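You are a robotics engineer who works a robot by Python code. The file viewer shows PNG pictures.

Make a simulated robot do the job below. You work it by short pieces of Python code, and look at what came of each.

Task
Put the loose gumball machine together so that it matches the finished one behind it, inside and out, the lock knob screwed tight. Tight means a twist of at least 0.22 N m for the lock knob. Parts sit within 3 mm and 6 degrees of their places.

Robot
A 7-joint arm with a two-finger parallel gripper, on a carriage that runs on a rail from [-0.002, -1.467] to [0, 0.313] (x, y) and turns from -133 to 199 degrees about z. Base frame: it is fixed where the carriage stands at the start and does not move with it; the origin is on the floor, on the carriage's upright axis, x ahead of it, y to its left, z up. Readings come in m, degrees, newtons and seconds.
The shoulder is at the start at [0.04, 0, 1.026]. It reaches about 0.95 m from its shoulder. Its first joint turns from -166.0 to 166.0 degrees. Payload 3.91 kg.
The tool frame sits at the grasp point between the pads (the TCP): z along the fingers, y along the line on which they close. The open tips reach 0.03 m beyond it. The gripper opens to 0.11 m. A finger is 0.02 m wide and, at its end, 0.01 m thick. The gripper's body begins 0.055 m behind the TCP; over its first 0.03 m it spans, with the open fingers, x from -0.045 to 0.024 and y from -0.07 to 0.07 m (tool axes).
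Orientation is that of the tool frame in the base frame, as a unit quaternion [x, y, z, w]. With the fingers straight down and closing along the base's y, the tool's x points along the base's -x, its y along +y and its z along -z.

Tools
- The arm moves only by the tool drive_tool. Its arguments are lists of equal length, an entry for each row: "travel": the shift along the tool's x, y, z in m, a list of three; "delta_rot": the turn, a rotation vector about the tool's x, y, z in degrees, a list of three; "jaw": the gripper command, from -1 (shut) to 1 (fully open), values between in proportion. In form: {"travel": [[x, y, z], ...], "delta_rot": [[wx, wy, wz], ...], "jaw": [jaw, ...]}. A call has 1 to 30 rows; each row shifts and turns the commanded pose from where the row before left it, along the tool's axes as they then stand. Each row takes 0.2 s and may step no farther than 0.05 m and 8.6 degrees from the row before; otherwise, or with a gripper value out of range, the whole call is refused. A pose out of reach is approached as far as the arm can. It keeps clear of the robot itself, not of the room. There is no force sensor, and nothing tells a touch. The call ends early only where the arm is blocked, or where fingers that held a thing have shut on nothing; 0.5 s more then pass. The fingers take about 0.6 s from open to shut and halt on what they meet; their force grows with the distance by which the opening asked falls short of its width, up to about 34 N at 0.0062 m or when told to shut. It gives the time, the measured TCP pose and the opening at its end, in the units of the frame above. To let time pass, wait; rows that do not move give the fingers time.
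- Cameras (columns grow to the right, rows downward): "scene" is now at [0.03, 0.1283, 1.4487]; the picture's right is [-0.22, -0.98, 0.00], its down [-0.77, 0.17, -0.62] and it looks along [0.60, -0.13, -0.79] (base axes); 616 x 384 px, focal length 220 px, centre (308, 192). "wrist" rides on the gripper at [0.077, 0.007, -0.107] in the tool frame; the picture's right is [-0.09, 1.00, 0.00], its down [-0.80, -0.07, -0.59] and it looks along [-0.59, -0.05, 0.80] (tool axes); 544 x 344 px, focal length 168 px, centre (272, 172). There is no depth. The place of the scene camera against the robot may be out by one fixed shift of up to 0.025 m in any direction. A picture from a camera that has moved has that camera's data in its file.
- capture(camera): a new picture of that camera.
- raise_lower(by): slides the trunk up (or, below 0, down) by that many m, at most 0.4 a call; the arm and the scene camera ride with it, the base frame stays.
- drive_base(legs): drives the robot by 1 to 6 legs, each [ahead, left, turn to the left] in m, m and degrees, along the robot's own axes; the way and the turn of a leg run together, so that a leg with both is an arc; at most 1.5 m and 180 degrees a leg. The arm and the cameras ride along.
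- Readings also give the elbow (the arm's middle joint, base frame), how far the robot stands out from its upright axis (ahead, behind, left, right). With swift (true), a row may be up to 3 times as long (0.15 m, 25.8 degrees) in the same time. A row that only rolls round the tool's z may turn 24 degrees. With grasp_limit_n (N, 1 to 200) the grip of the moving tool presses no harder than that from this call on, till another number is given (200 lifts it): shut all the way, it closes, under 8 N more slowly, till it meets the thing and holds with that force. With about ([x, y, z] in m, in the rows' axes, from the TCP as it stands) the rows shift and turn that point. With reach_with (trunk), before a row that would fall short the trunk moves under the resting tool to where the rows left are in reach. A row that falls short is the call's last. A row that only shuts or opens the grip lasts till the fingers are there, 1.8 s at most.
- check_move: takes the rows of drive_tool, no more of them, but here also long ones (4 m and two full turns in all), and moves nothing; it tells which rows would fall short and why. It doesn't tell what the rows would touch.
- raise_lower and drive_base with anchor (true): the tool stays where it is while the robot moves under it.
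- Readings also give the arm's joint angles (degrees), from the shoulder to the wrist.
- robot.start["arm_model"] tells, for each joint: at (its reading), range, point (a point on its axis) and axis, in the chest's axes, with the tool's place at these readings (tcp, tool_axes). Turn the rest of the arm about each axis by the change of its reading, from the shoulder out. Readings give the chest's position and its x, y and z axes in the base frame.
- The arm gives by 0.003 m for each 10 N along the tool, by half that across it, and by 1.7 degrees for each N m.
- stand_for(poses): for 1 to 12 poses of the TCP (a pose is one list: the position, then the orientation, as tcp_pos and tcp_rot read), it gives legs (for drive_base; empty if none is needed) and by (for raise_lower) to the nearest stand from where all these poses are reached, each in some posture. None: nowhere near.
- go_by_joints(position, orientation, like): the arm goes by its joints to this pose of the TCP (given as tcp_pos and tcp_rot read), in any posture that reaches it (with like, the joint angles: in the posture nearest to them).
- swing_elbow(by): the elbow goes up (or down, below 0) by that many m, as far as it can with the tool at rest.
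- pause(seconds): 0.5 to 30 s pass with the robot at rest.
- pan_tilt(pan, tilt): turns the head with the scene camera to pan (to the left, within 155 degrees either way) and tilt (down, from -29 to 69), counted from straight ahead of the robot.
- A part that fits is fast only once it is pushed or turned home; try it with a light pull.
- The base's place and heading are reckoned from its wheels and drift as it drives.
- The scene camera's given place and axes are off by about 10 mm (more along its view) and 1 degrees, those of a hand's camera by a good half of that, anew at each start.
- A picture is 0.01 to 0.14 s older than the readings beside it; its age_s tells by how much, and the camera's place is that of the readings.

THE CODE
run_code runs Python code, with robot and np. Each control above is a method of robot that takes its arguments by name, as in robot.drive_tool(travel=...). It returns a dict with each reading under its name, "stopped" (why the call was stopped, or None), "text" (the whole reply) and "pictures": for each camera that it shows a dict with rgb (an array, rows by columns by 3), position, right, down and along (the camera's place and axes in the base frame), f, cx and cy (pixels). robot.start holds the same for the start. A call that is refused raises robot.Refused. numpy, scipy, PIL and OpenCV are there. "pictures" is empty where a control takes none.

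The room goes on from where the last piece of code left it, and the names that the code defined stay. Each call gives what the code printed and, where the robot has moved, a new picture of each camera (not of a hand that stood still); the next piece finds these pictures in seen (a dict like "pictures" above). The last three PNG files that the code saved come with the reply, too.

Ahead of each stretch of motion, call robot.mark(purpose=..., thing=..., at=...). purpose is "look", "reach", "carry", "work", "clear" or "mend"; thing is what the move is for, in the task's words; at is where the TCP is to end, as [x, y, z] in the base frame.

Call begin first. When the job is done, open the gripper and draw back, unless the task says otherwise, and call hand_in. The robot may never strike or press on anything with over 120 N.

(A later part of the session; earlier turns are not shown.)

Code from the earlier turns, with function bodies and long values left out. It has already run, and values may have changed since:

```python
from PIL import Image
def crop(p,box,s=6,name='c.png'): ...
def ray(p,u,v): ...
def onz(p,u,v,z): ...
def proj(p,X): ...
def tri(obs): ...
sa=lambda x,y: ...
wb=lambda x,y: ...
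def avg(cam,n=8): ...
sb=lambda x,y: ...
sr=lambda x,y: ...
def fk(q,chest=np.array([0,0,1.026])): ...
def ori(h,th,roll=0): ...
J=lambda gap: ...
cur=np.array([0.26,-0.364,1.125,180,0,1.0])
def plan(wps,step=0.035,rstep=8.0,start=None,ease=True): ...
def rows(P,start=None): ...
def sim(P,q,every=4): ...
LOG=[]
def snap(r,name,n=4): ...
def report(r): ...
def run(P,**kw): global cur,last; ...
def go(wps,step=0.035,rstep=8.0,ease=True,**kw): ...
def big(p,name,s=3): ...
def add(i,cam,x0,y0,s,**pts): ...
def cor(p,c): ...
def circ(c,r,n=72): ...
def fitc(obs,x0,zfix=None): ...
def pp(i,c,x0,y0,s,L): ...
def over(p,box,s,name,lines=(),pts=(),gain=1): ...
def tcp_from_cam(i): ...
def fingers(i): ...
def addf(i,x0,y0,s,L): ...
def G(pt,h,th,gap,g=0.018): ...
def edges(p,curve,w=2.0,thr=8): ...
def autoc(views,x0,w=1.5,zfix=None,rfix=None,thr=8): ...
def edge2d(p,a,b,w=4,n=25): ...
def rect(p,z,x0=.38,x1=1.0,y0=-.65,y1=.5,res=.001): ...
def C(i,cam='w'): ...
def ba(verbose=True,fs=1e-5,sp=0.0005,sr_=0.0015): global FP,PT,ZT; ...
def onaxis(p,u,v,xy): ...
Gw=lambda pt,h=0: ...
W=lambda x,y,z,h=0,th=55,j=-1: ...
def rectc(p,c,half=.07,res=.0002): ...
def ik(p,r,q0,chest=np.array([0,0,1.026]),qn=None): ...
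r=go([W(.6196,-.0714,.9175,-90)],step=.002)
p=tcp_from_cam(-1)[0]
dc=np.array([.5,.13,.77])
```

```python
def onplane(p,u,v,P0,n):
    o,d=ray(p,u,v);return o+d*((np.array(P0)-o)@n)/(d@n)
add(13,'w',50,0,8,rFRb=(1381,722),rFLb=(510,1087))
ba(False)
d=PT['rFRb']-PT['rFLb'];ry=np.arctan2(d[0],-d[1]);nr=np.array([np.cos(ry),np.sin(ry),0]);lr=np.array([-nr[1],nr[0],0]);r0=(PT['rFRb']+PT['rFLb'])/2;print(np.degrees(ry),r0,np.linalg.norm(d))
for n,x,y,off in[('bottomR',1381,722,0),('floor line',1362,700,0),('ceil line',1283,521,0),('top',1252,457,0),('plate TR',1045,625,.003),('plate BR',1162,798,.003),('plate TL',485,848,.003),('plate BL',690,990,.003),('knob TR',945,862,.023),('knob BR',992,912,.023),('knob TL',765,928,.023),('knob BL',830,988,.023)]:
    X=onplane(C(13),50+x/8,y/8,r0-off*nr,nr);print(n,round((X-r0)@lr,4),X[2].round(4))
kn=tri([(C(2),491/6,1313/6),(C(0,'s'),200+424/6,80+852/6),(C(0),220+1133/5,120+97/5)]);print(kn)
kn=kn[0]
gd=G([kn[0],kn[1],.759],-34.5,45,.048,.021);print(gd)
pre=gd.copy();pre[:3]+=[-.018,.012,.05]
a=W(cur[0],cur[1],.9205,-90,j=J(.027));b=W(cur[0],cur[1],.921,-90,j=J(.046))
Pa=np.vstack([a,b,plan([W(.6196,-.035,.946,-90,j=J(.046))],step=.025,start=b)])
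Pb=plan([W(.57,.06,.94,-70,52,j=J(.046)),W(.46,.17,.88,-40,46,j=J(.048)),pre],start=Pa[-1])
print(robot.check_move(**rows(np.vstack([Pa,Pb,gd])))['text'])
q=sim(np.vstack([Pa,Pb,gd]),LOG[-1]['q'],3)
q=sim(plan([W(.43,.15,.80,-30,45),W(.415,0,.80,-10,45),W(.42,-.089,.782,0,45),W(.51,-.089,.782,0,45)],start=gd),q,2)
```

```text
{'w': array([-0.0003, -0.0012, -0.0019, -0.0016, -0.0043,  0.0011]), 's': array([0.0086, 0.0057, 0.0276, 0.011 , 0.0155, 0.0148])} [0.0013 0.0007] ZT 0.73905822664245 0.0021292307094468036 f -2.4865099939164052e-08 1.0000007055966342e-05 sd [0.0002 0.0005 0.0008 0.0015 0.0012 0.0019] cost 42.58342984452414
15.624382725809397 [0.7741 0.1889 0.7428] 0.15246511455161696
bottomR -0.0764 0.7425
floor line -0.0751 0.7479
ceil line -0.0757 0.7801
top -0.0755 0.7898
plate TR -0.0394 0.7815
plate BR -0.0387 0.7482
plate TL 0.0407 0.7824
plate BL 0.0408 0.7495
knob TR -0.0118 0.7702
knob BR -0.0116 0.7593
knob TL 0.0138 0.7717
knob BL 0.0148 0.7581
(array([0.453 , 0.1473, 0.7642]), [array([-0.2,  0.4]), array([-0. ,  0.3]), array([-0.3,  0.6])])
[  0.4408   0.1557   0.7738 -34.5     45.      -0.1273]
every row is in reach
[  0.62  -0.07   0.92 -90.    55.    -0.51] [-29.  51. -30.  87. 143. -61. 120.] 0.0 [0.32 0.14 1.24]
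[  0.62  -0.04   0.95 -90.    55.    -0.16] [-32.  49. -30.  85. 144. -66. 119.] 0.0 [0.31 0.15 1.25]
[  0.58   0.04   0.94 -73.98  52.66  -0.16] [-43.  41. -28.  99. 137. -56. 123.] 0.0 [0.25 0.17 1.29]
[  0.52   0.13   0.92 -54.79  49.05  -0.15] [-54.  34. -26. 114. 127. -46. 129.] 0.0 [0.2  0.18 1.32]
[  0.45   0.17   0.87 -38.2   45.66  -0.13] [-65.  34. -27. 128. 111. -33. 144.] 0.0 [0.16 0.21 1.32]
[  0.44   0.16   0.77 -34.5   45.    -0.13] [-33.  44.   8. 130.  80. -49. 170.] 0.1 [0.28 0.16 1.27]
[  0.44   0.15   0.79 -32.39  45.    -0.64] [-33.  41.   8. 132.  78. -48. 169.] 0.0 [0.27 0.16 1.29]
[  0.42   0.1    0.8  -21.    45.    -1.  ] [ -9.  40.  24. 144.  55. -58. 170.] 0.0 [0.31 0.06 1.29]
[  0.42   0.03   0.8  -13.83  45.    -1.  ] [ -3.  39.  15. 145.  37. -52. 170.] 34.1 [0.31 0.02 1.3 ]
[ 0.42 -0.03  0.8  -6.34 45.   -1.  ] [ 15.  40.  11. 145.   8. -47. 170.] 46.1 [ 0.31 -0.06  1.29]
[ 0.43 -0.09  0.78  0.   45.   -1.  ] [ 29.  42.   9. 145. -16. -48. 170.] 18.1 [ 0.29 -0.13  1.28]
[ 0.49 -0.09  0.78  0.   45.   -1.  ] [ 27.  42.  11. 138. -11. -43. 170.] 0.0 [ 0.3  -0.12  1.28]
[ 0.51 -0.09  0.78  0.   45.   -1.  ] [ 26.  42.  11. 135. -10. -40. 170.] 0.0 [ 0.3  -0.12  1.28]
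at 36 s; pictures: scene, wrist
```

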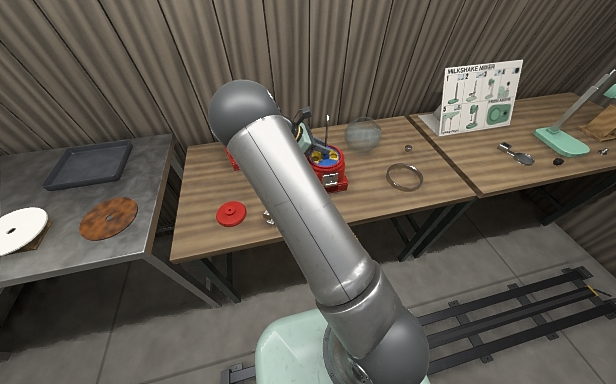

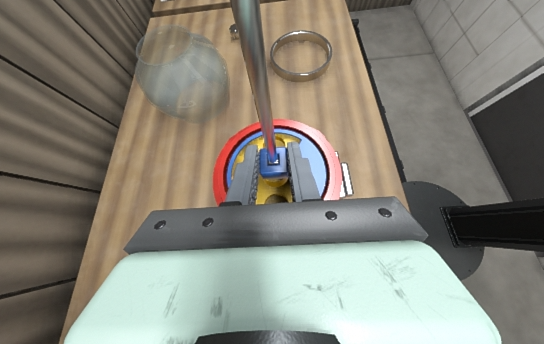

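```python
AX=PT['rod'][:2].copy();print(PT['rod'])
rgo=autoc([(3,-130,60),(4,-20,60),(8,-130,70),(9,0,70),(16,-170,-10),(17,-170,-10),(2,-130,60)],[.5464,-.417,.7615,.0708],1.5)
rgi=autoc([(3,40,110),(4,40,110),(8,50,220),(9,50,200),(16,20,160),(17,20,160)],[*rgo[:3],.0655],1.5,zfix=rgo[2])
rin=autoc([1,2,3,(11,-100,100),(12,0,160),(18,-170,-10)],[*AX,.874,.0575],1.5)
zr=rin[2]
L=[circ([*AX,zr],.0575),circ([*AX,zr],.0645),circ([*AX,zr-.012],.0645),circ([*AX,zr-.012],.074)]
over(C(12),(340,0,544,270),4,'a.png',L)
over(C(4),(360,90,544,300),5,'b.png',[circ(rgo[:3],rgo[3]),circ(rgo[:3],.0655),circ([*rgo[:2],.739],.0655)])
gt=fitc(pp(14,'w',175,20,8,[(165,710),(330,564),(437,650),(280,792)])+pp(5,'w',290,70,6,[(148,255),(255,168),(387,272),(280,362)])+pp(1,'w',0,0,3,[(1385,285),(1480,192),(1563,265),(1462,362)])+pp(2,'w',0,0,3,[(857,48),(1011,42),(935,96)]),[.78,-.32,.87,.048])
over(C(10),(345,0,520,140),8,'c.png',[circ(gt[:3],gt[3]),circ([*gt[:2],.739],.064)],gain=2)
```

```text
[ 0.6194 -0.0891  1.0407]
circle [ 0.5479 -0.4178  0.7602  0.0706] n 269 med mm 0.52
circle [ 0.5474 -0.4174  0.7602  0.0658] n 223 med mm 0.65
circle [ 0.62   -0.0889  0.8738  0.0575] n 315 med mm 0.37
circle [ 0.7862 -0.3226  0.8684  0.047 ] rms mm 0.91
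at 36 s; pictures: a.png, b.png, c.png
```

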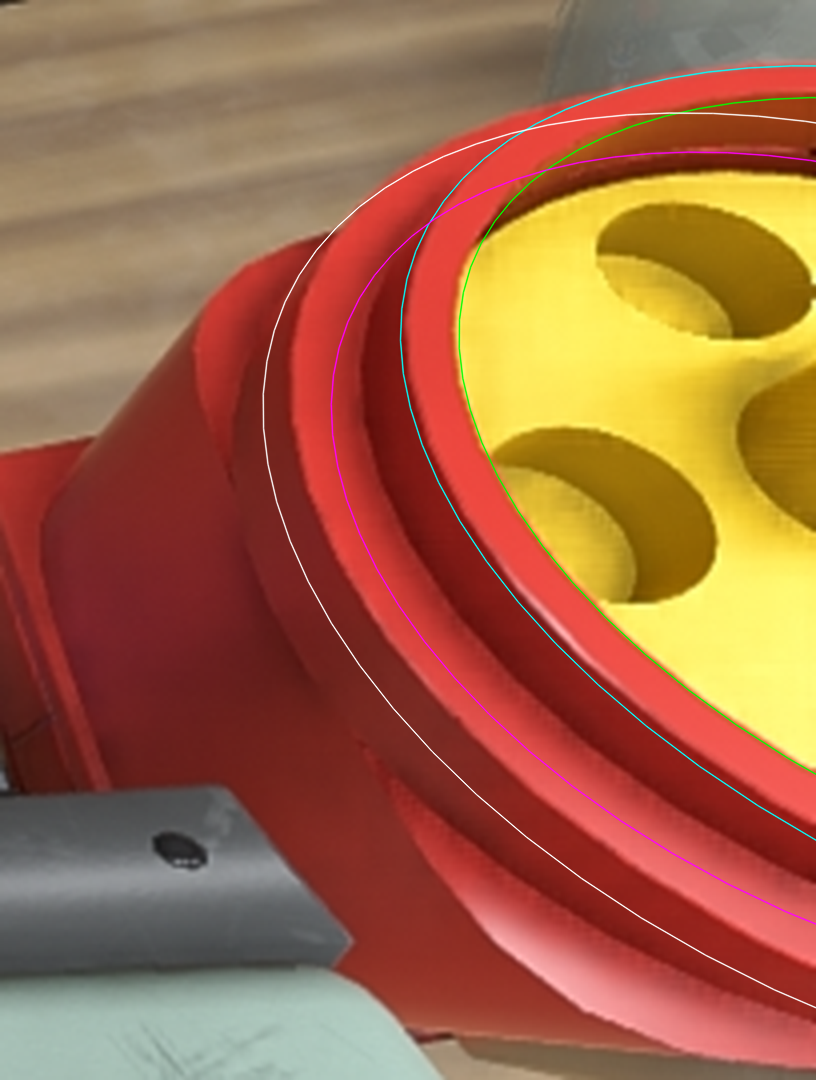

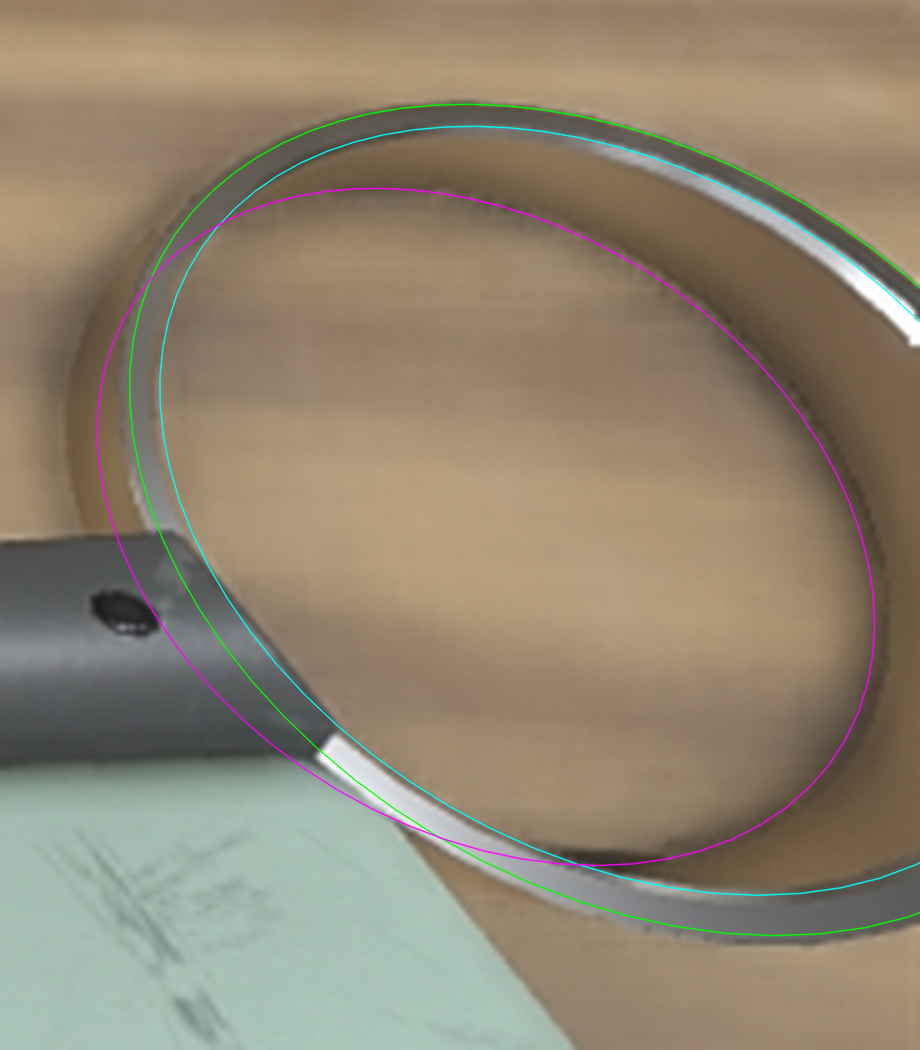

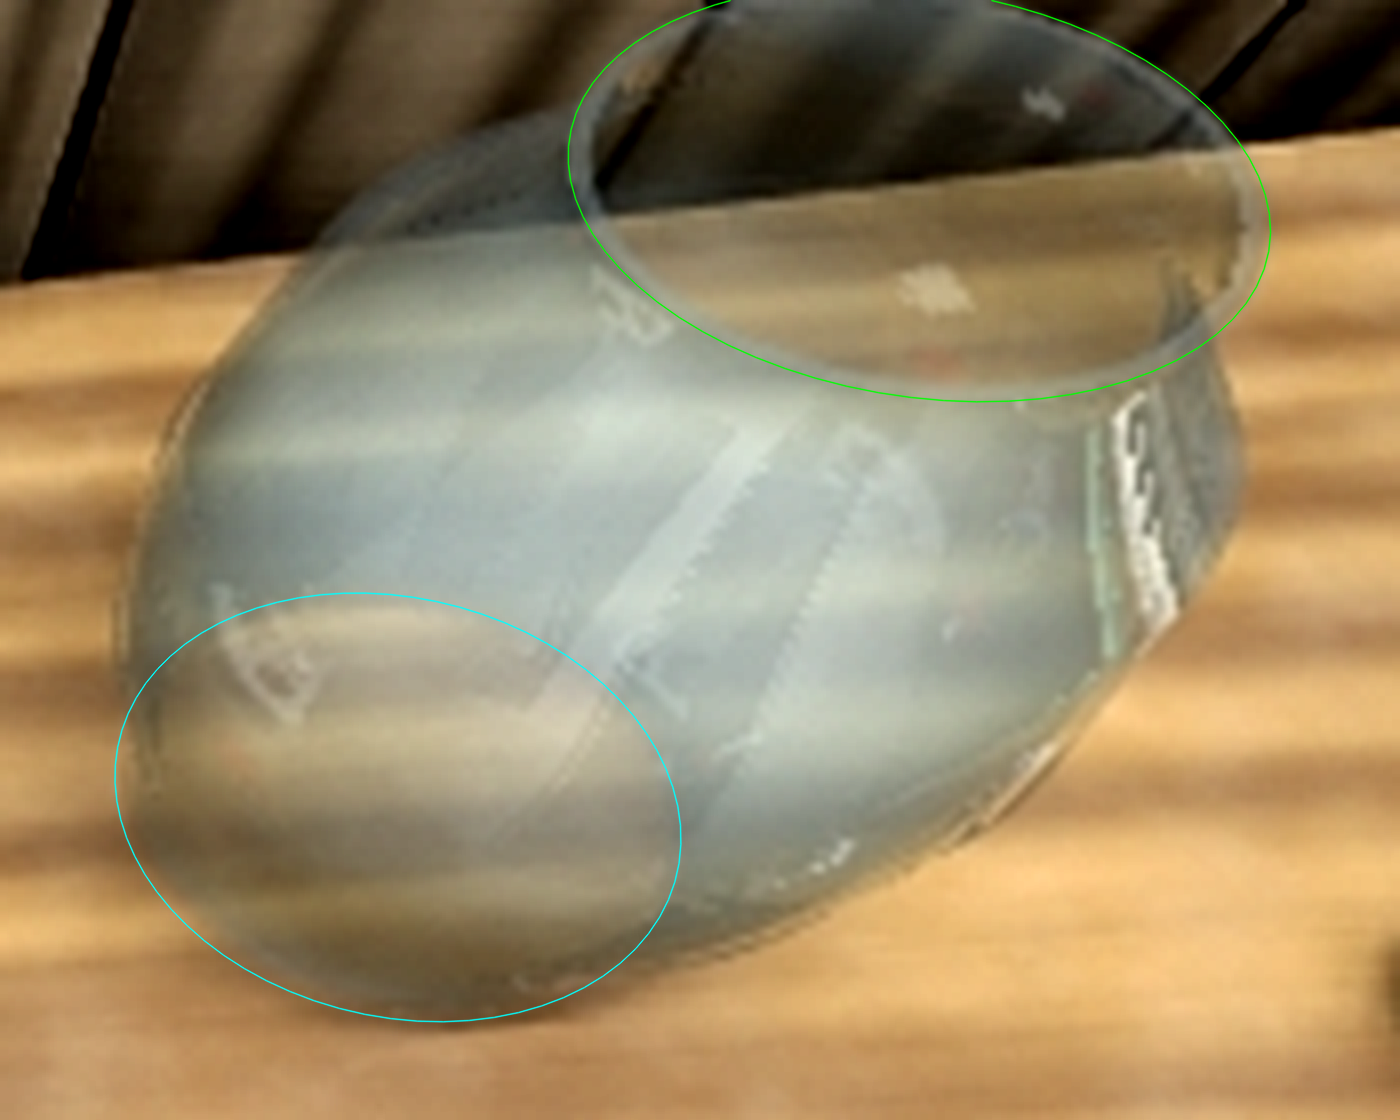

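```python
def Gr(c,z,h,th,gap,rad=.0682):
    # pinch the right-hand wall; z is the height of the finger's lowest corner
    hh=np.radians(h);f=np.array([np.cos(hh),np.sin(hh),0]);rt=np.array([np.sin(hh),-np.cos(hh),0])
    corner=np.array([c[0],c[1],z])+rad*rt-0.0065*f
    return np.r_[corner-ori(h,th).apply([-.01,0,.0305]),h,th,J(gap)]
gr=Gr(rgo,.7485,0,25,.035);print(gr)
pre=gr.copy();pre[:3]+=[-.008,.005,.045]
Pb=plan([W(.53,-.06,.955,-55,50,J(.04)),W(.50,-.25,.93,-10,38,J(.035)),W(.52,-.44,.87,0,27,J(.035)),pre],start=Pa[-1])
print(len(Pa),len(Pb),robot.check_move(**rows(np.vstack([Pa,Pb,gr])))['text'])
q=sim(np.vstack([Pa,Pb,gr]),LOG[-1]['q'],2)
q=sim(plan([Gr(rgo,.80,0,25,0),Gr([.57,-.30],1.02,0,25,0),Gr([.6,-.17],1.075,0,25,0),Gr(AX,1.06,0,25,0),Gr(AX,.88,0,25,0)],start=gr),q,3)
```

```text
[ 0.5376 -0.486   0.7804  0.     25.     -0.3636]
4 20 every row is in reach
[  0.62  -0.07   0.92 -90.    55.    -0.51] [-29.  51. -30.  87. 143. -61. 120.] 0.0 [0.32 0.14 1.24]
[  0.62  -0.05   0.93 -90.    55.    -0.16] [-31.  50. -30.  86. 144. -63. 119.] 0.0 [0.32 0.14 1.25]
[  0.61  -0.04   0.95 -86.12  54.62  -0.18] [-34.  46. -30.  91. 142. -61. 120.] 0.0 [0.3  0.15 1.27]
[  0.56  -0.04   0.95 -70.64  52.63  -0.23] [-40.  35. -34. 111. 128. -45. 123.] 0.0 [0.24 0.14 1.32]
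[  0.53  -0.06   0.95 -55.24  50.04  -0.27] [-43.  27. -39. 125. 109. -30. 129.] 0.0 [0.2  0.12 1.35]
[  0.52  -0.1    0.95 -39.94  46.97  -0.31] [-34.  20. -38. 133.  72. -18. 145.] 0.0 [0.18 0.07 1.37]
[  0.51  -0.16   0.94 -24.84  43.35  -0.34] [  8.  15.  -9. 134.  19. -13. 169.] 0.0 [ 0.17 -0.02  1.38]
[  0.5   -0.22   0.93 -13.02  39.56  -0.36] [ 59.  22.  33. 128.  -7.  -5. 168.] 0.0 [ 0.15 -0.13  1.37]
[ 0.5  -0.29  0.92 -6.77 35.57 -0.36] [ 74.  32.  43. 118. -13.   7. 158.] 0.0 [ 0.13 -0.21  1.33]
[ 0.51 -0.36  0.91 -2.6  31.66 -0.36] [ 77.  41.  44. 106. -17.  18. 150.] 0.0 [ 0.13 -0.26  1.3 ]
[ 0.52 -0.42  0.88 -0.21 28.09 -0.36] [ 76.  49.  42.  92. -19.  28. 145.] 0.0 [ 0.14 -0.29  1.25]
[ 0.53 -0.47  0.84  0.   25.46 -0.36] [ 73.  58.  39.  80. -21.  34. 142.] 0.0 [ 0.16 -0.32  1.2 ]
[ 0.54 -0.49  0.78  0.   25.   -0.36] [ 70.  66.  37.  73. -23.  33. 140.] 0.0 [ 0.18 -0.33  1.15]
[ 0.54 -0.49  0.8   0.   25.   -0.63] [ 71.  64.  37.  74. -23.  34. 141.] 0.0 [ 0.18 -0.33  1.16]
[ 0.54 -0.47  0.9   0.   25.   -1.  ] [ 72.  55.  41.  76. -20.  41. 143.] 0.0 [ 0.17 -0.3   1.22]
[ 0.55 -0.43  0.99  0.   25.   -1.  ] [ 71.  44.  43.  80. -17.  46. 147.] 0.0 [ 0.16 -0.26  1.28]
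[ 0.56 -0.35  1.06  0.   25.   -1.  ] [ 69.  35.  46.  83. -14.  50. 154.] 0.0 [ 0.15 -0.21  1.32]
[ 0.58 -0.26  1.1   0.   25.   -1.  ] [ 63.  28.  47.  87. -13.  51. 163.] 0.0 [ 0.15 -0.17  1.35]
[ 0.61 -0.16  1.1   0.   25.   -1.  ] [ 47.  22.  37.  92.  -9.  46. 170.] 0.0 [ 0.17 -0.11  1.37]
[ 0.61 -0.16  1.    0.   25.   -1.  ] [ 39.  26.  28. 101.  -9.  32. 170.] 0.0 [ 0.2  -0.11  1.35]
[ 0.61 -0.16  0.91  0.   25.   -1.  ] [ 34.  33.  21. 105. -10.  20. 170.] 0.0 [ 0.24 -0.12  1.33]
at 36 s; pictures: scene, wrist
```

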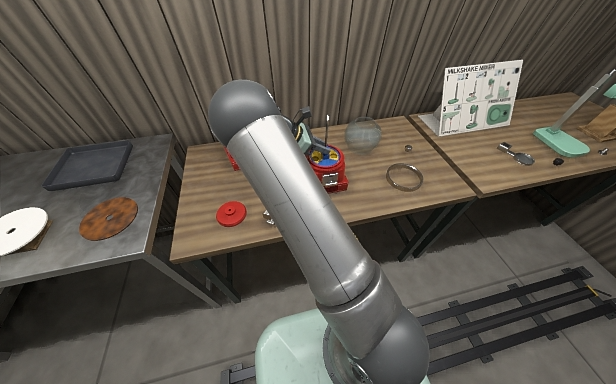

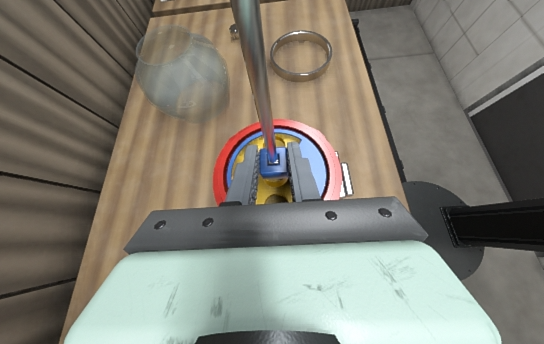

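```python
def simq(P,q):
    out=[];E=0
    for b in P:
        q,e=ik(b[:3],ori(b[3],b[4]),q);out.append(q);E=max(E,e)
    return np.array(out),E
qa=simq(Pa,LOG[-1]['q'])[0][-1]
for t1,t2 in[(46,36),(43,34),(40,33),(37,31),(34,30)]:
    Pb=plan([W(.53,-.07,.96,-50,t1,J(.04)),W(.505,-.25,.93,-10,t2,J(.035)),W(.52,-.44,.87,0,26,J(.035)),pre],start=Pa[-1])
    Q,E=simq(Pb,qa);print(t1,t2,np.abs(np.diff(Q,axis=0)).sum(0).round(),np.abs(np.diff(Q,axis=0)).max().round(),Q[-1].round(),round(E,2))
```

```text
46 36 [117.  73.  96.  96. 145.  95.  60.] 29.0 [ 66.  57.  26.  77.  -3.  34. 129.] 0.03
43 34 [ 74.  74.  31.  93. 103. 120.  58.] 28.0 [ 24.  64. -47.  77.  78.  59.  86.] 0.04
40 33 [ 69.  73.  31.  91.  79. 111.  67.] 26.0 [ 32.  58. -31.  77.  65.  50.  90.] 0.04
37 31 [121.  82.  86.  88.  33.  89. 145.] 29.0 [ 79.  67.  52.  77. 138. -40. -27.] 0.03
34 30 [116.  80.  81.  86.  30.  83. 149.] 23.0 [ 76.  64.  47.  77. 145. -38. -31.] 0.02
at 36 s; pictures: none, as the robot has not moved
```

```python
Pb=plan([W(.53,-.07,.96,-50,41.5,J(.04)),W(.505,-.25,.93,-10,33.5,J(.035)),W(.52,-.44,.87,0,26,J(.035)),pre],start=Pa[-1])
t=robot.check_move(**rows(np.vstack([Pa,Pb,gr])))['text'];print(t)
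assert 'every row' in t
robot.mark(purpose='clear',thing='blue cover of the gumball machine',at=Pa[-1][:3].tolist())
r=run(Pa);snap(r,'cover released')
robot.mark(purpose='reach',thing='metal ring of the gumball machine',at=gr[:3].tolist())
r=run(Pb);snap(r,'ring pre');print(r['elbow'])
crop(LOG[-2]['w'],(190,50,360,195),7,'b.png')
over(C(-1),(130,60,350,220),7,'a.png',[circ(rgo[:3],.0712),circ(rgo[:3],.0652)])
```

```text
every row is in reach
t 37.2 stopped None pos [0.6193, -0.0357, 0.9458] err mm [-0.3 -0.7 -0.2] rot err [-0.09 -0.   -0.  ] gap 0.0464 q [-31.7, 48.9, -29.4, 84.9, 144.2, -66.1, 119.0] chest [0.001, -0.0002, 1.026]
snap 19 cover released
t 41.7 stopped None pos [0.5301, -0.4807, 0.826] err mm [0.5 0.3 0.6] rot err [0.11 0.04 0.02] gap 0.0345 q [24.8, 63.2, -45.0, 76.4, 76.3, 57.5, 86.8] chest [0.0009, -0.0001, 1.0258]
snap 20 ring pre
[0.348, -0.1712, 1.1736]
at 42 s; pictures: scene, wrist, b.png, a.png
```

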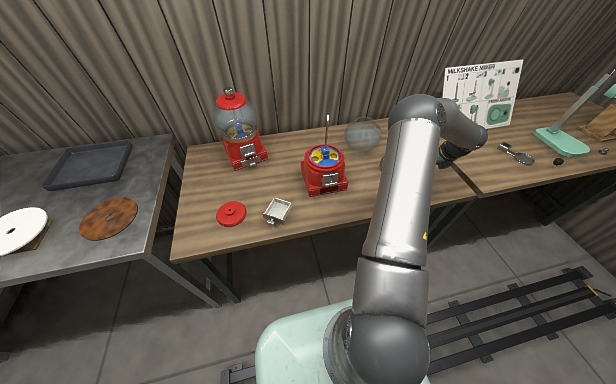

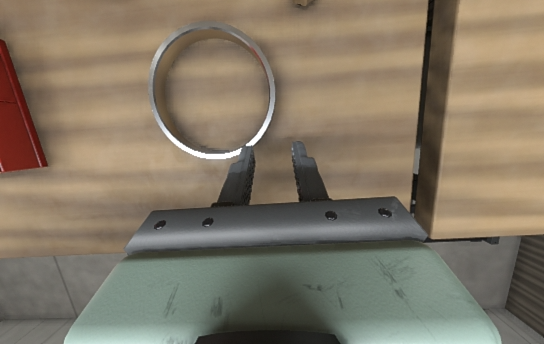

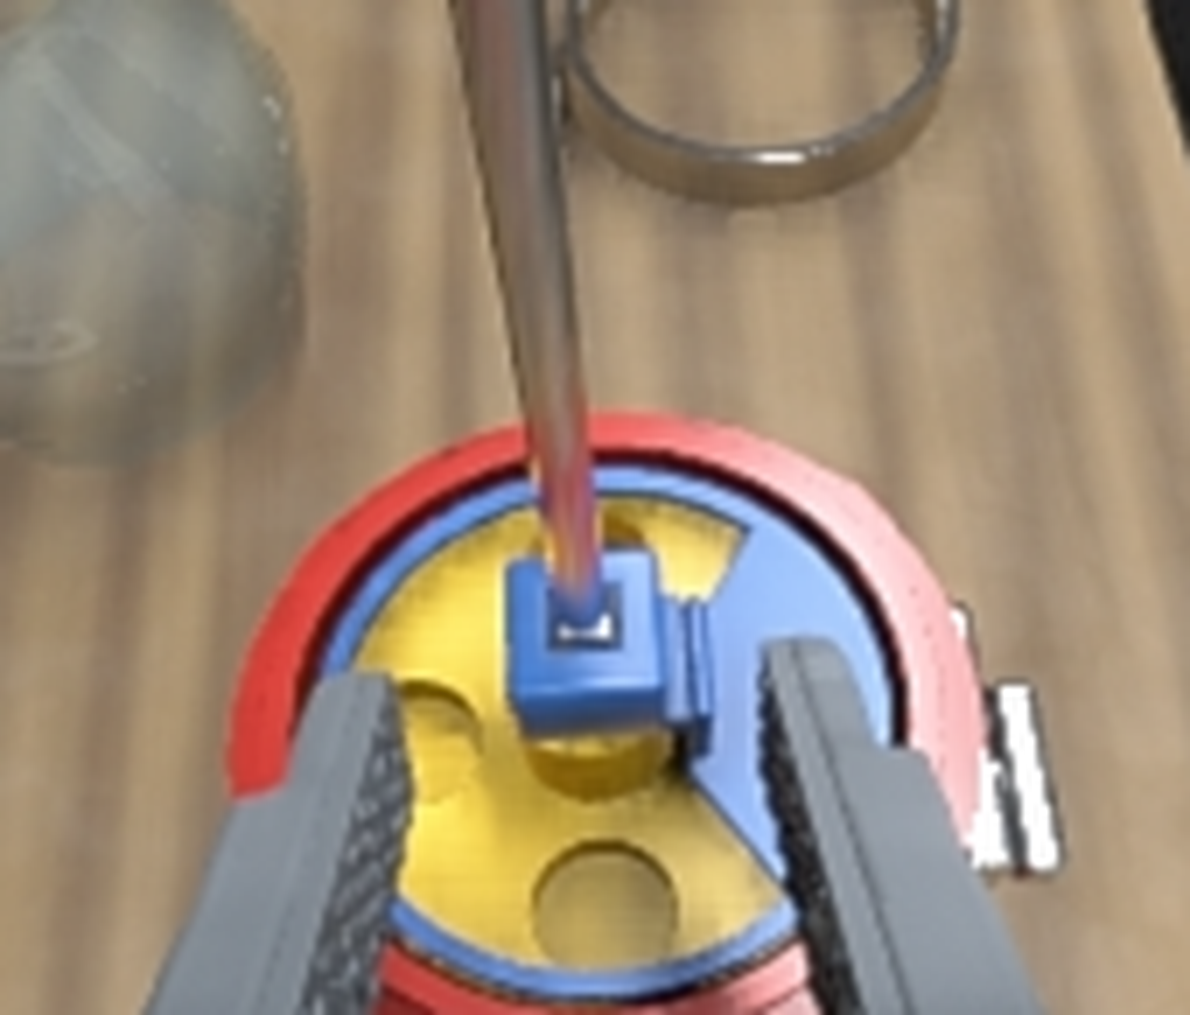

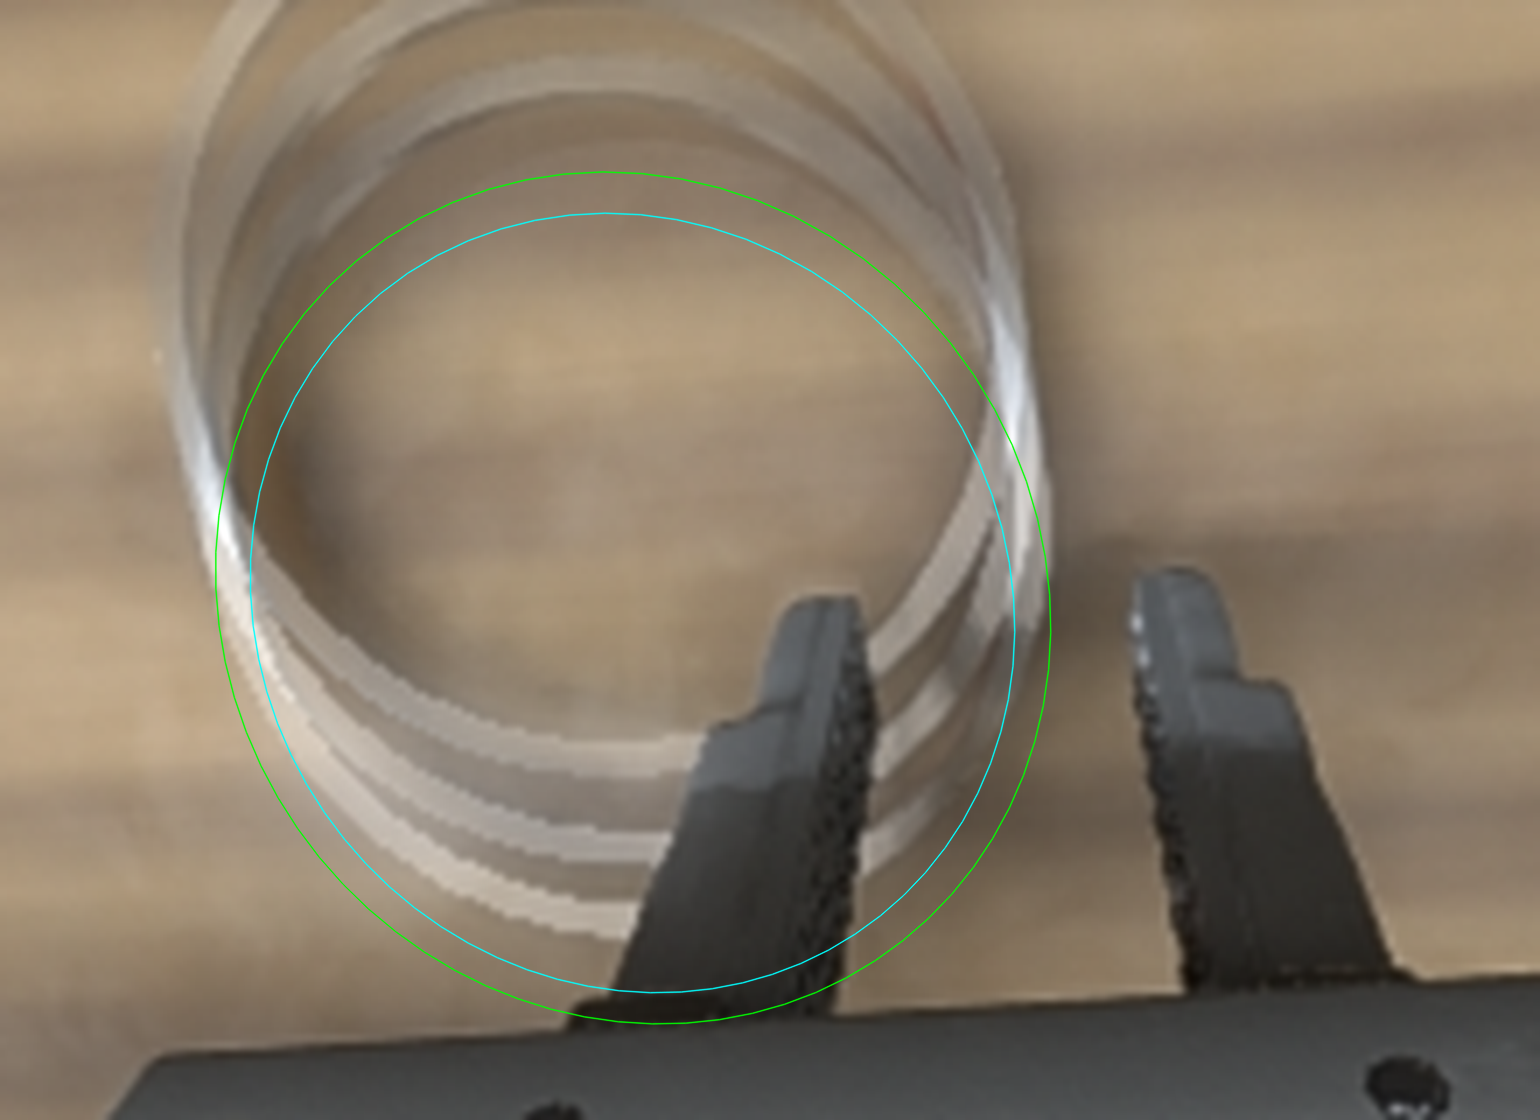

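```python
print({k:v for k,v in LOG[-1]['w'].items() if k!='rgb'})
print({k:v for k,v in seen['wrist'].items() if k!='rgb'})
print(last['text'])
ims=[]
for i in range(3):
    c=robot.capture(camera='wrist');w=c['pictures']['wrist'];print(c['text'],{k:v for k,v in w.items() if k!='rgb'});ims.append(w['rgb'])
ims.append(last['pictures']['wrist']['rgb'] if last['pictures'] else ims[0])
Image.fromarray(np.vstack([np.hstack(ims[:2]),np.hstack(ims[2:])])).save('a.png')
s=robot.capture(camera='scene')['pictures']['scene'];crop(s,(380,80,520,200),7,'b.png');crop(LOG[-1]['s'],(380,80,520,200),7,'c.png')
```

```text
{'position': array([ 0.5552, -0.4887,  0.9556]), 'right': array([-0.0803, -0.9961, -0.0365]), 'down': array([-0.9769,  0.0714,  0.2015]), 'along': array([-0.1981,  0.0517, -0.9788]), 'f': 167.7, 'cx': 272.0, 'cy': 172.0, 'age_s': 0.104}
{'position': array([ 0.5552, -0.4886,  0.9556]), 'right': array([-0.0804, -0.9961, -0.0364]), 'down': array([-0.9769,  0.0715,  0.2014]), 'along': array([-0.198 ,  0.0517, -0.9788]), 'f': 167.7, 'cx': 272.0, 'cy': 172.0, 'age_s': 0.104}
t: 41.7
tcp_pos: [0.5301, -0.4807, 0.826]
tcp_rot: [0.976, 0.0, 0.216, -0.001]
finger_gap: 0.0345
joint angles: [24.8, 63.2, -45.0, 76.4, 76.3, 57.5, 86.8]
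elbow: [0.348, -0.1712, 1.1736]
joints allow a turn about the tool's z of: [80.0, -330.0]
trunk travel left (down, up): [-0.471, 0.119]
robot x, y, heading: [0.0005, -0.002, -0.1]
stands out: [0.57, 0.209, 0.523, 1.678]
chest position: [0.0009, -0.0001, 1.0258]
chest axes: [[1.0, 0.0, 0.0001], [0.0, 1.0, -0.0001], [-0.0001, 0.0001, 1.0]]
head pan, tilt: [-12.5, 51.9]
taken {'position': array([ 0.5552, -0.4886,  0.9556]), 'right': array([-0.0804, -0.9961, -0.0364]), 'down': array([-0.9769,  0.0715,  0.2014]), 'along': array([-0.198 ,  0.0517, -0.9788]), 'f': 167.7, 'cx': 272.0, 'cy': 172.0, 'age_s': 0.104}
taken {'position': array([ 0.5552, -0.4886,  0.9556]), 'right': array([-0.0804, -0.9961, -0.0364]), 'down': array([-0.9769,  0.0715,  0.2014]), 'along': array([-0.198 ,  0.0517, -0.9788]), 'f': 167.7, 'cx': 272.0, 'cy': 172.0, 'age_s': 0.104}
taken {'position': array([ 0.5552, -0.4886,  0.9556]), 'right': array([-0.0804, -0.9961, -0.0364]), 'down': array([-0.9769,  0.0715,  0.2014]), 'along': array([-0.198 ,  0.0517, -0.9788]), 'f': 167.7, 'cx': 272.0, 'cy': 172.0, 'age_s': 0.104}
at 42 s; pictures: a.png, b.png, c.png
```

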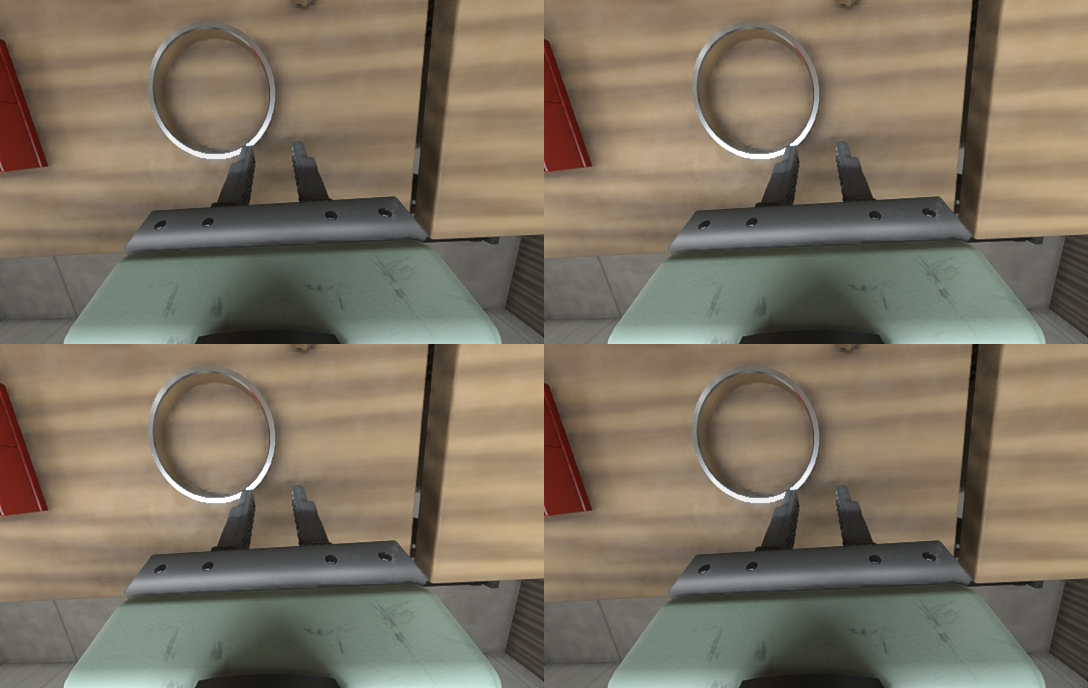

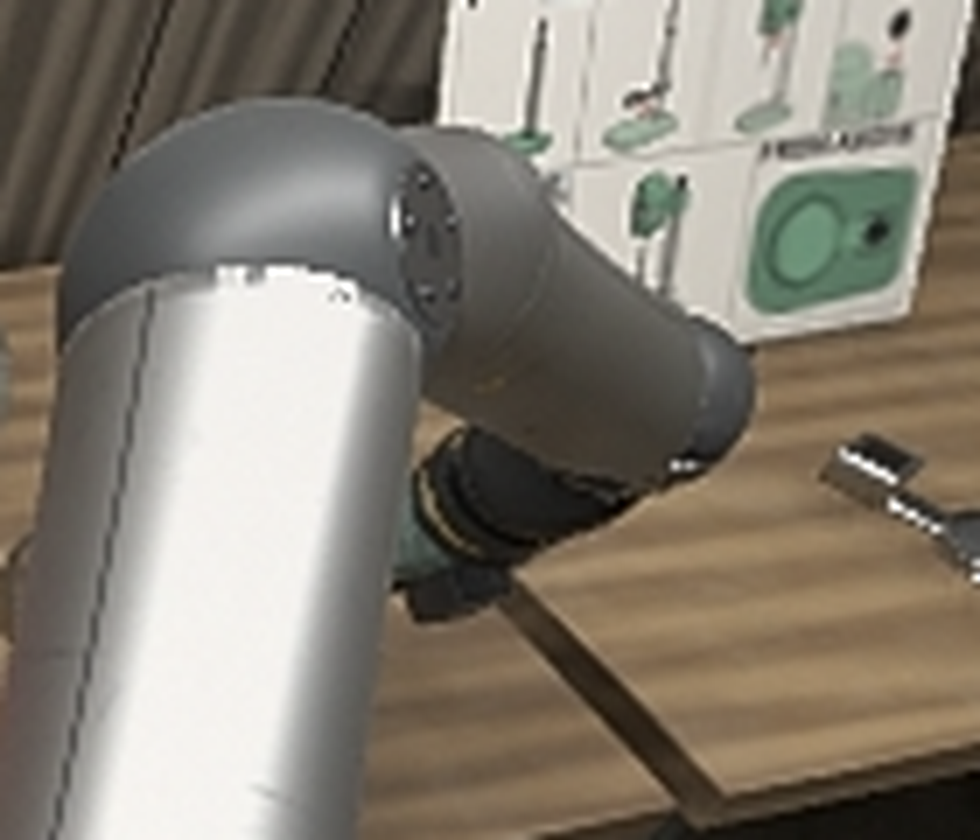

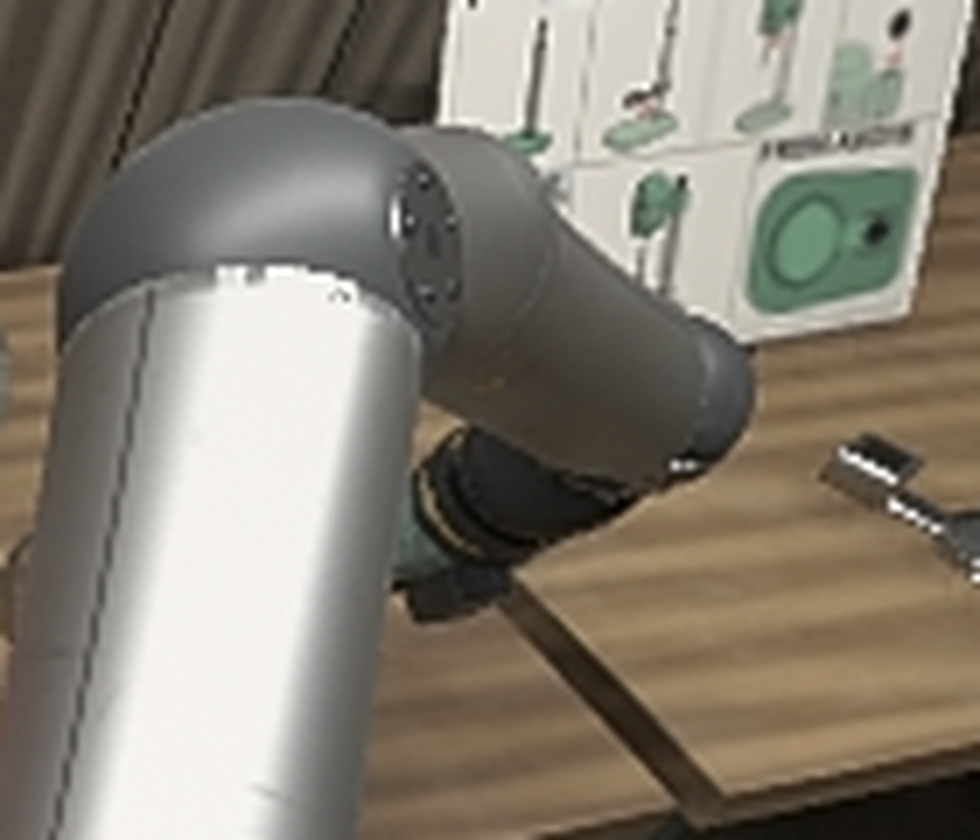

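```python
snap(last,'ring pre again')
x=onz(C(-1),214,96,.7605);print(x)
i=len(LOG)-1
rg2=fitc(pp(i,'w',0,0,1,[(148.5,88),(275.5,94),(208,23),(216,160)]),[*x,.071],zfix=.7605);rg2[2]=.7605
rg2=autoc([i],rg2,1.5,zfix=.7605)
over(C(-1),(0,0,440,260),4,'a.png',[circ(rg2[:3],.0712),circ(rg2[:3],.0652)],pts=[PT['bFRb'],PT['tFR'],[*PT['knob'][:2],.739]])
print('scene change',[ (n,np.abs(LOG[-1]['s']['rgb'][b[1]:b[3],b[0]:b[2]].astype(float)-LOG[0]['s']['rgb'][b[1]:b[3],b[0]:b[2]]).mean().round(1)) for n,b in dict(lid=(214,200,250,230),drawer=(260,195,295,228),globe=(343,113,380,155),ref=(210,85,270,172),base=(302,172,348,198)).items()])
```

```text
snap 21 ring pre again
[ 0.6074 -0.42    0.7605]
circle [ 0.6068 -0.417   0.7604  0.071 ] rms mm 0.27
circle [ 0.6081 -0.4168  0.7605  0.0713] n 84 med mm 0.12
scene change [('lid', np.float64(0.8)), ('drawer', np.float64(3.3)), ('globe', np.float64(0.9)), ('ref', np.float64(2.1)), ('base', np.float64(4.0))]
at 42 s; pictures: a.png
```

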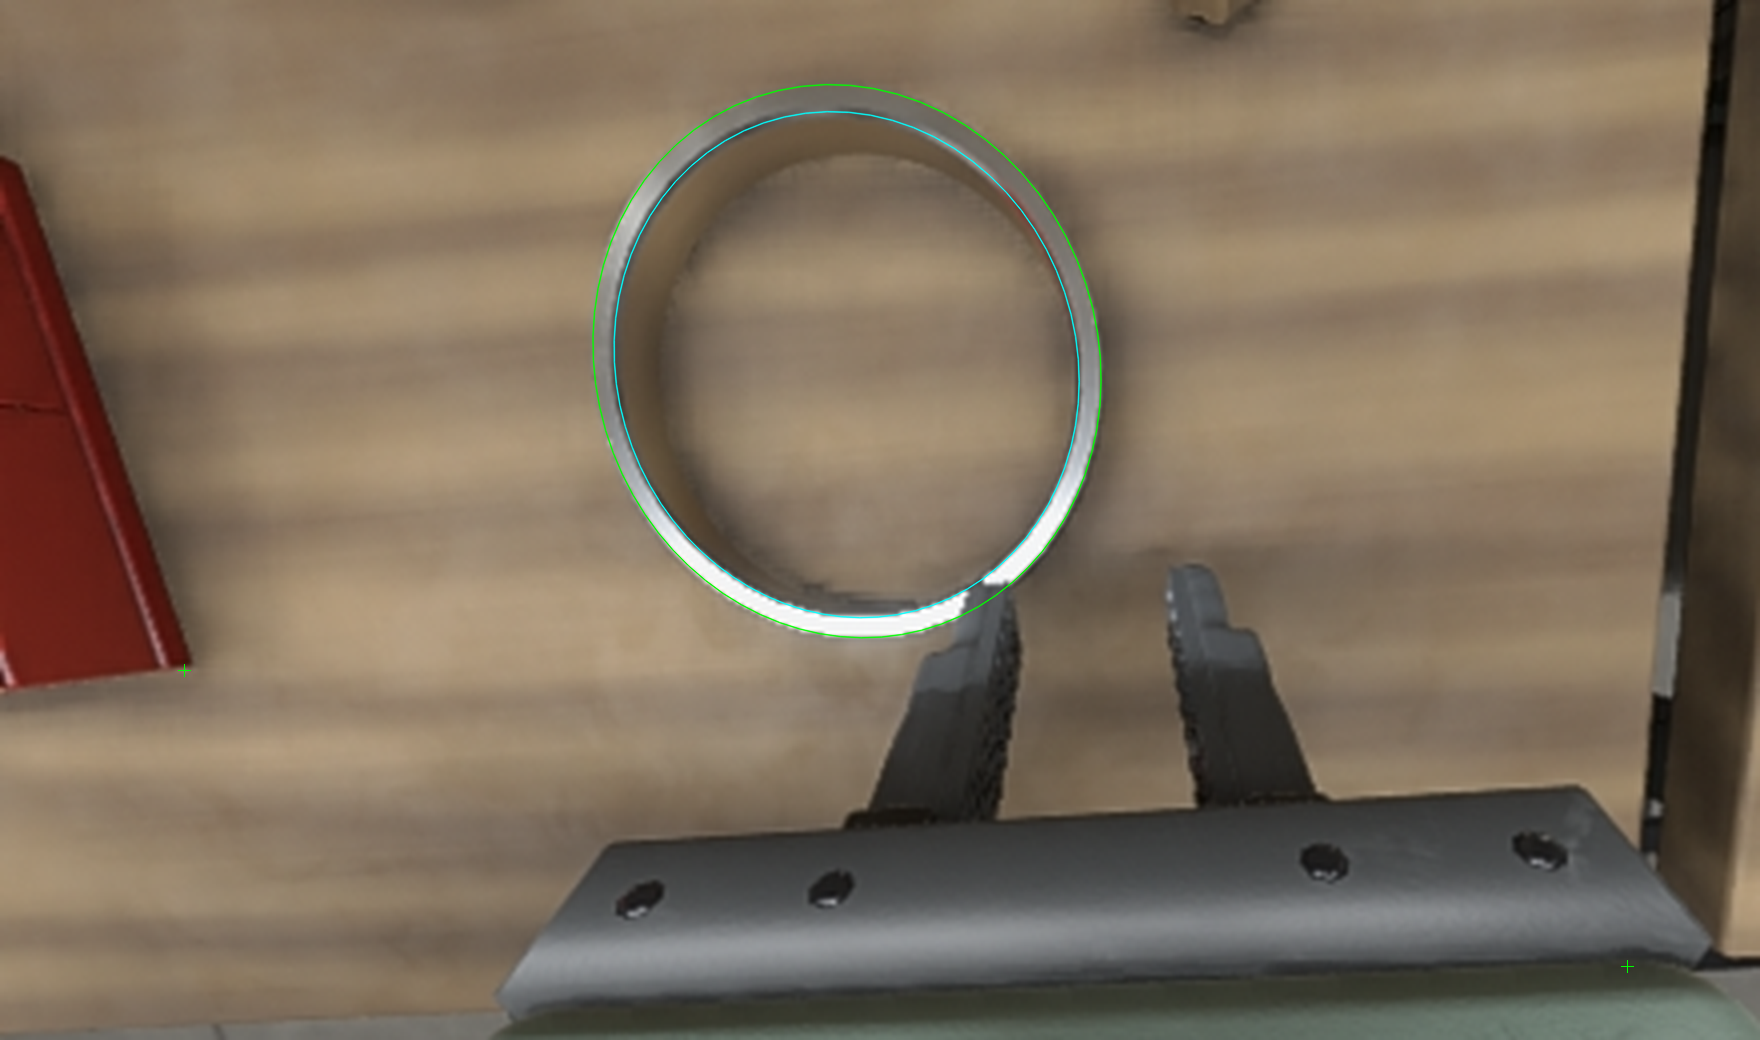

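```python
gr=Gr(rg2,.7485,0,25,.026)
robot.mark(purpose='reach',thing='metal ring of the gumball machine',at=gr[:3].tolist())
m=gr.copy();m[:3]+=[-.012,0,.028];m[5]=J(.03)
r=go([m,gr],step=.02);snap(r,'ring straddle')
i=len(LOG)-1;c=autoc([(i,-80,130)],rg2,2,zfix=.7605);print(tcp_from_cam(-1)[0])
if np.linalg.norm(c[:2]-rg2[:2])<.003:
    cl=gr.copy();cl[5]=-1;r=run(np.array([cl]),grasp_limit_n=34);snap(r,'ring grip')
over(C(-1),(70,30,350,220),5,'a.png',[circ(rg2[:3],.0712),circ(rg2[:3],.0652)])
```

```text
t 43.6 stopped None pos [0.5967, -0.4841, 0.779] err mm [-1.1  0.9 -1.4] rot err [-0.02 -0.18  0.11] gap 0.0272 q [26.1, 73.4, -43.6, 60.2, 76.6, 56.4, 96.6] chest [0.001, -0.0002, 1.0256]
snap 22 ring straddle
circle [ 0.6076 -0.4166  0.7605  0.0715] n 53 med mm 0.48
[ 0.5967 -0.4842  0.7798]
t 44.2 stopped None pos [0.5966, -0.484, 0.7792] err mm [-1.2  1.  -1.2] rot err [-0.02 -0.18  0.11] gap 0.0064 q [26.1, 73.4, -43.6, 60.2, 76.6, 56.4, 96.6] chest [0.001, -0.0002, 1.0256]
snap 23 ring grip
at 44 s; pictures: scene, wrist, a.png
```

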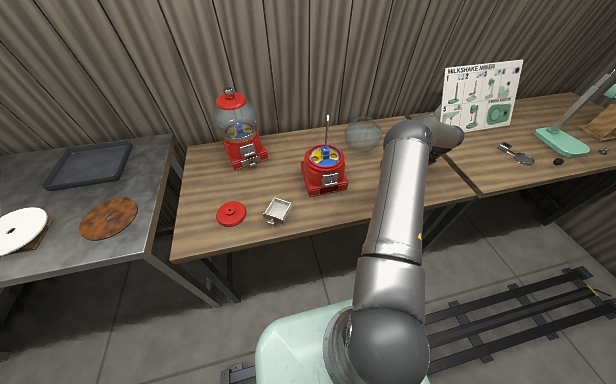

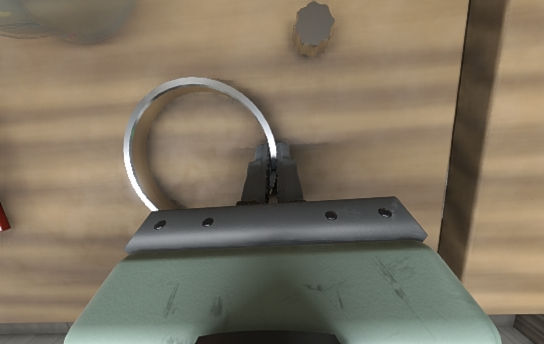

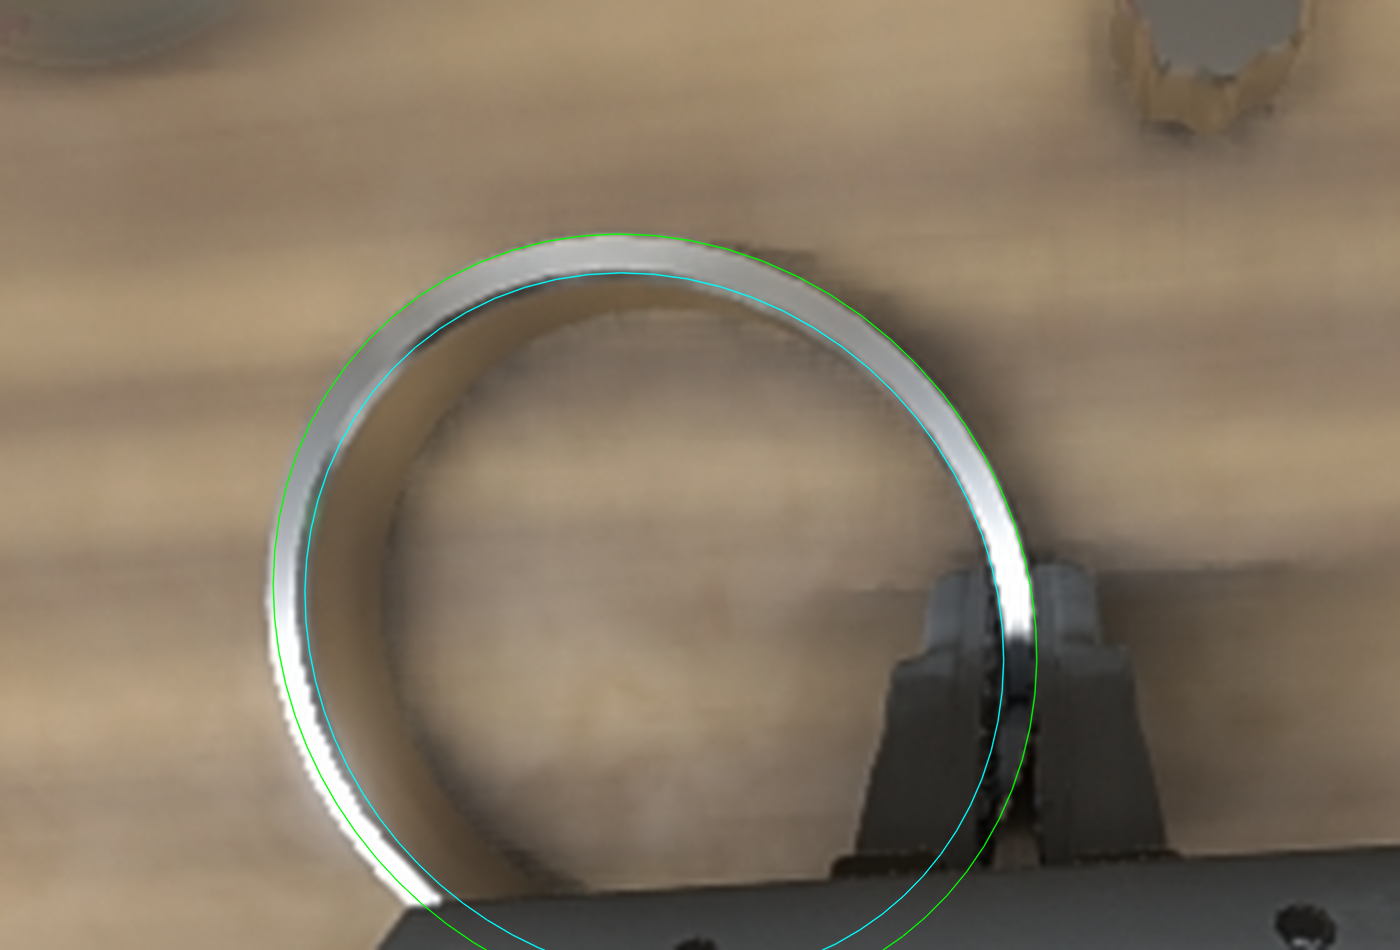

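```python
robot.mark(purpose='carry',thing='metal ring of the gumball machine',at=Gr(AX,.877,0,25,0)[:3].tolist())
r=go([Gr(rg2,.79,0,25,0),Gr([.60,-.36],.97,0,25,0),Gr([.605,-.24],1.07,0,25,0)]);snap(r,'ring up')
off=rg2[:3]+[-.0005,.0005,0]-tcp_from_cam(23)[0];c=tcp_from_cam(-1)[0]+off
over(C(-1),(70,0,400,220),5,'a.png',[circ(c,.0712),circ(c,.0652)])
```

```text
t 47.3 stopped None pos [0.5932, -0.3074, 1.101] err mm [-1.5  0.8 -0.9] rot err [-0.16 -0.18  0.2 ] gap 0.0064 q [-4.3, 38.9, -62.3, 79.8, 56.8, 68.7, 116.4] chest [0.001, -0.0003, 1.026]
snap 24 ring up
at 47 s; pictures: scene, wrist, a.png
```

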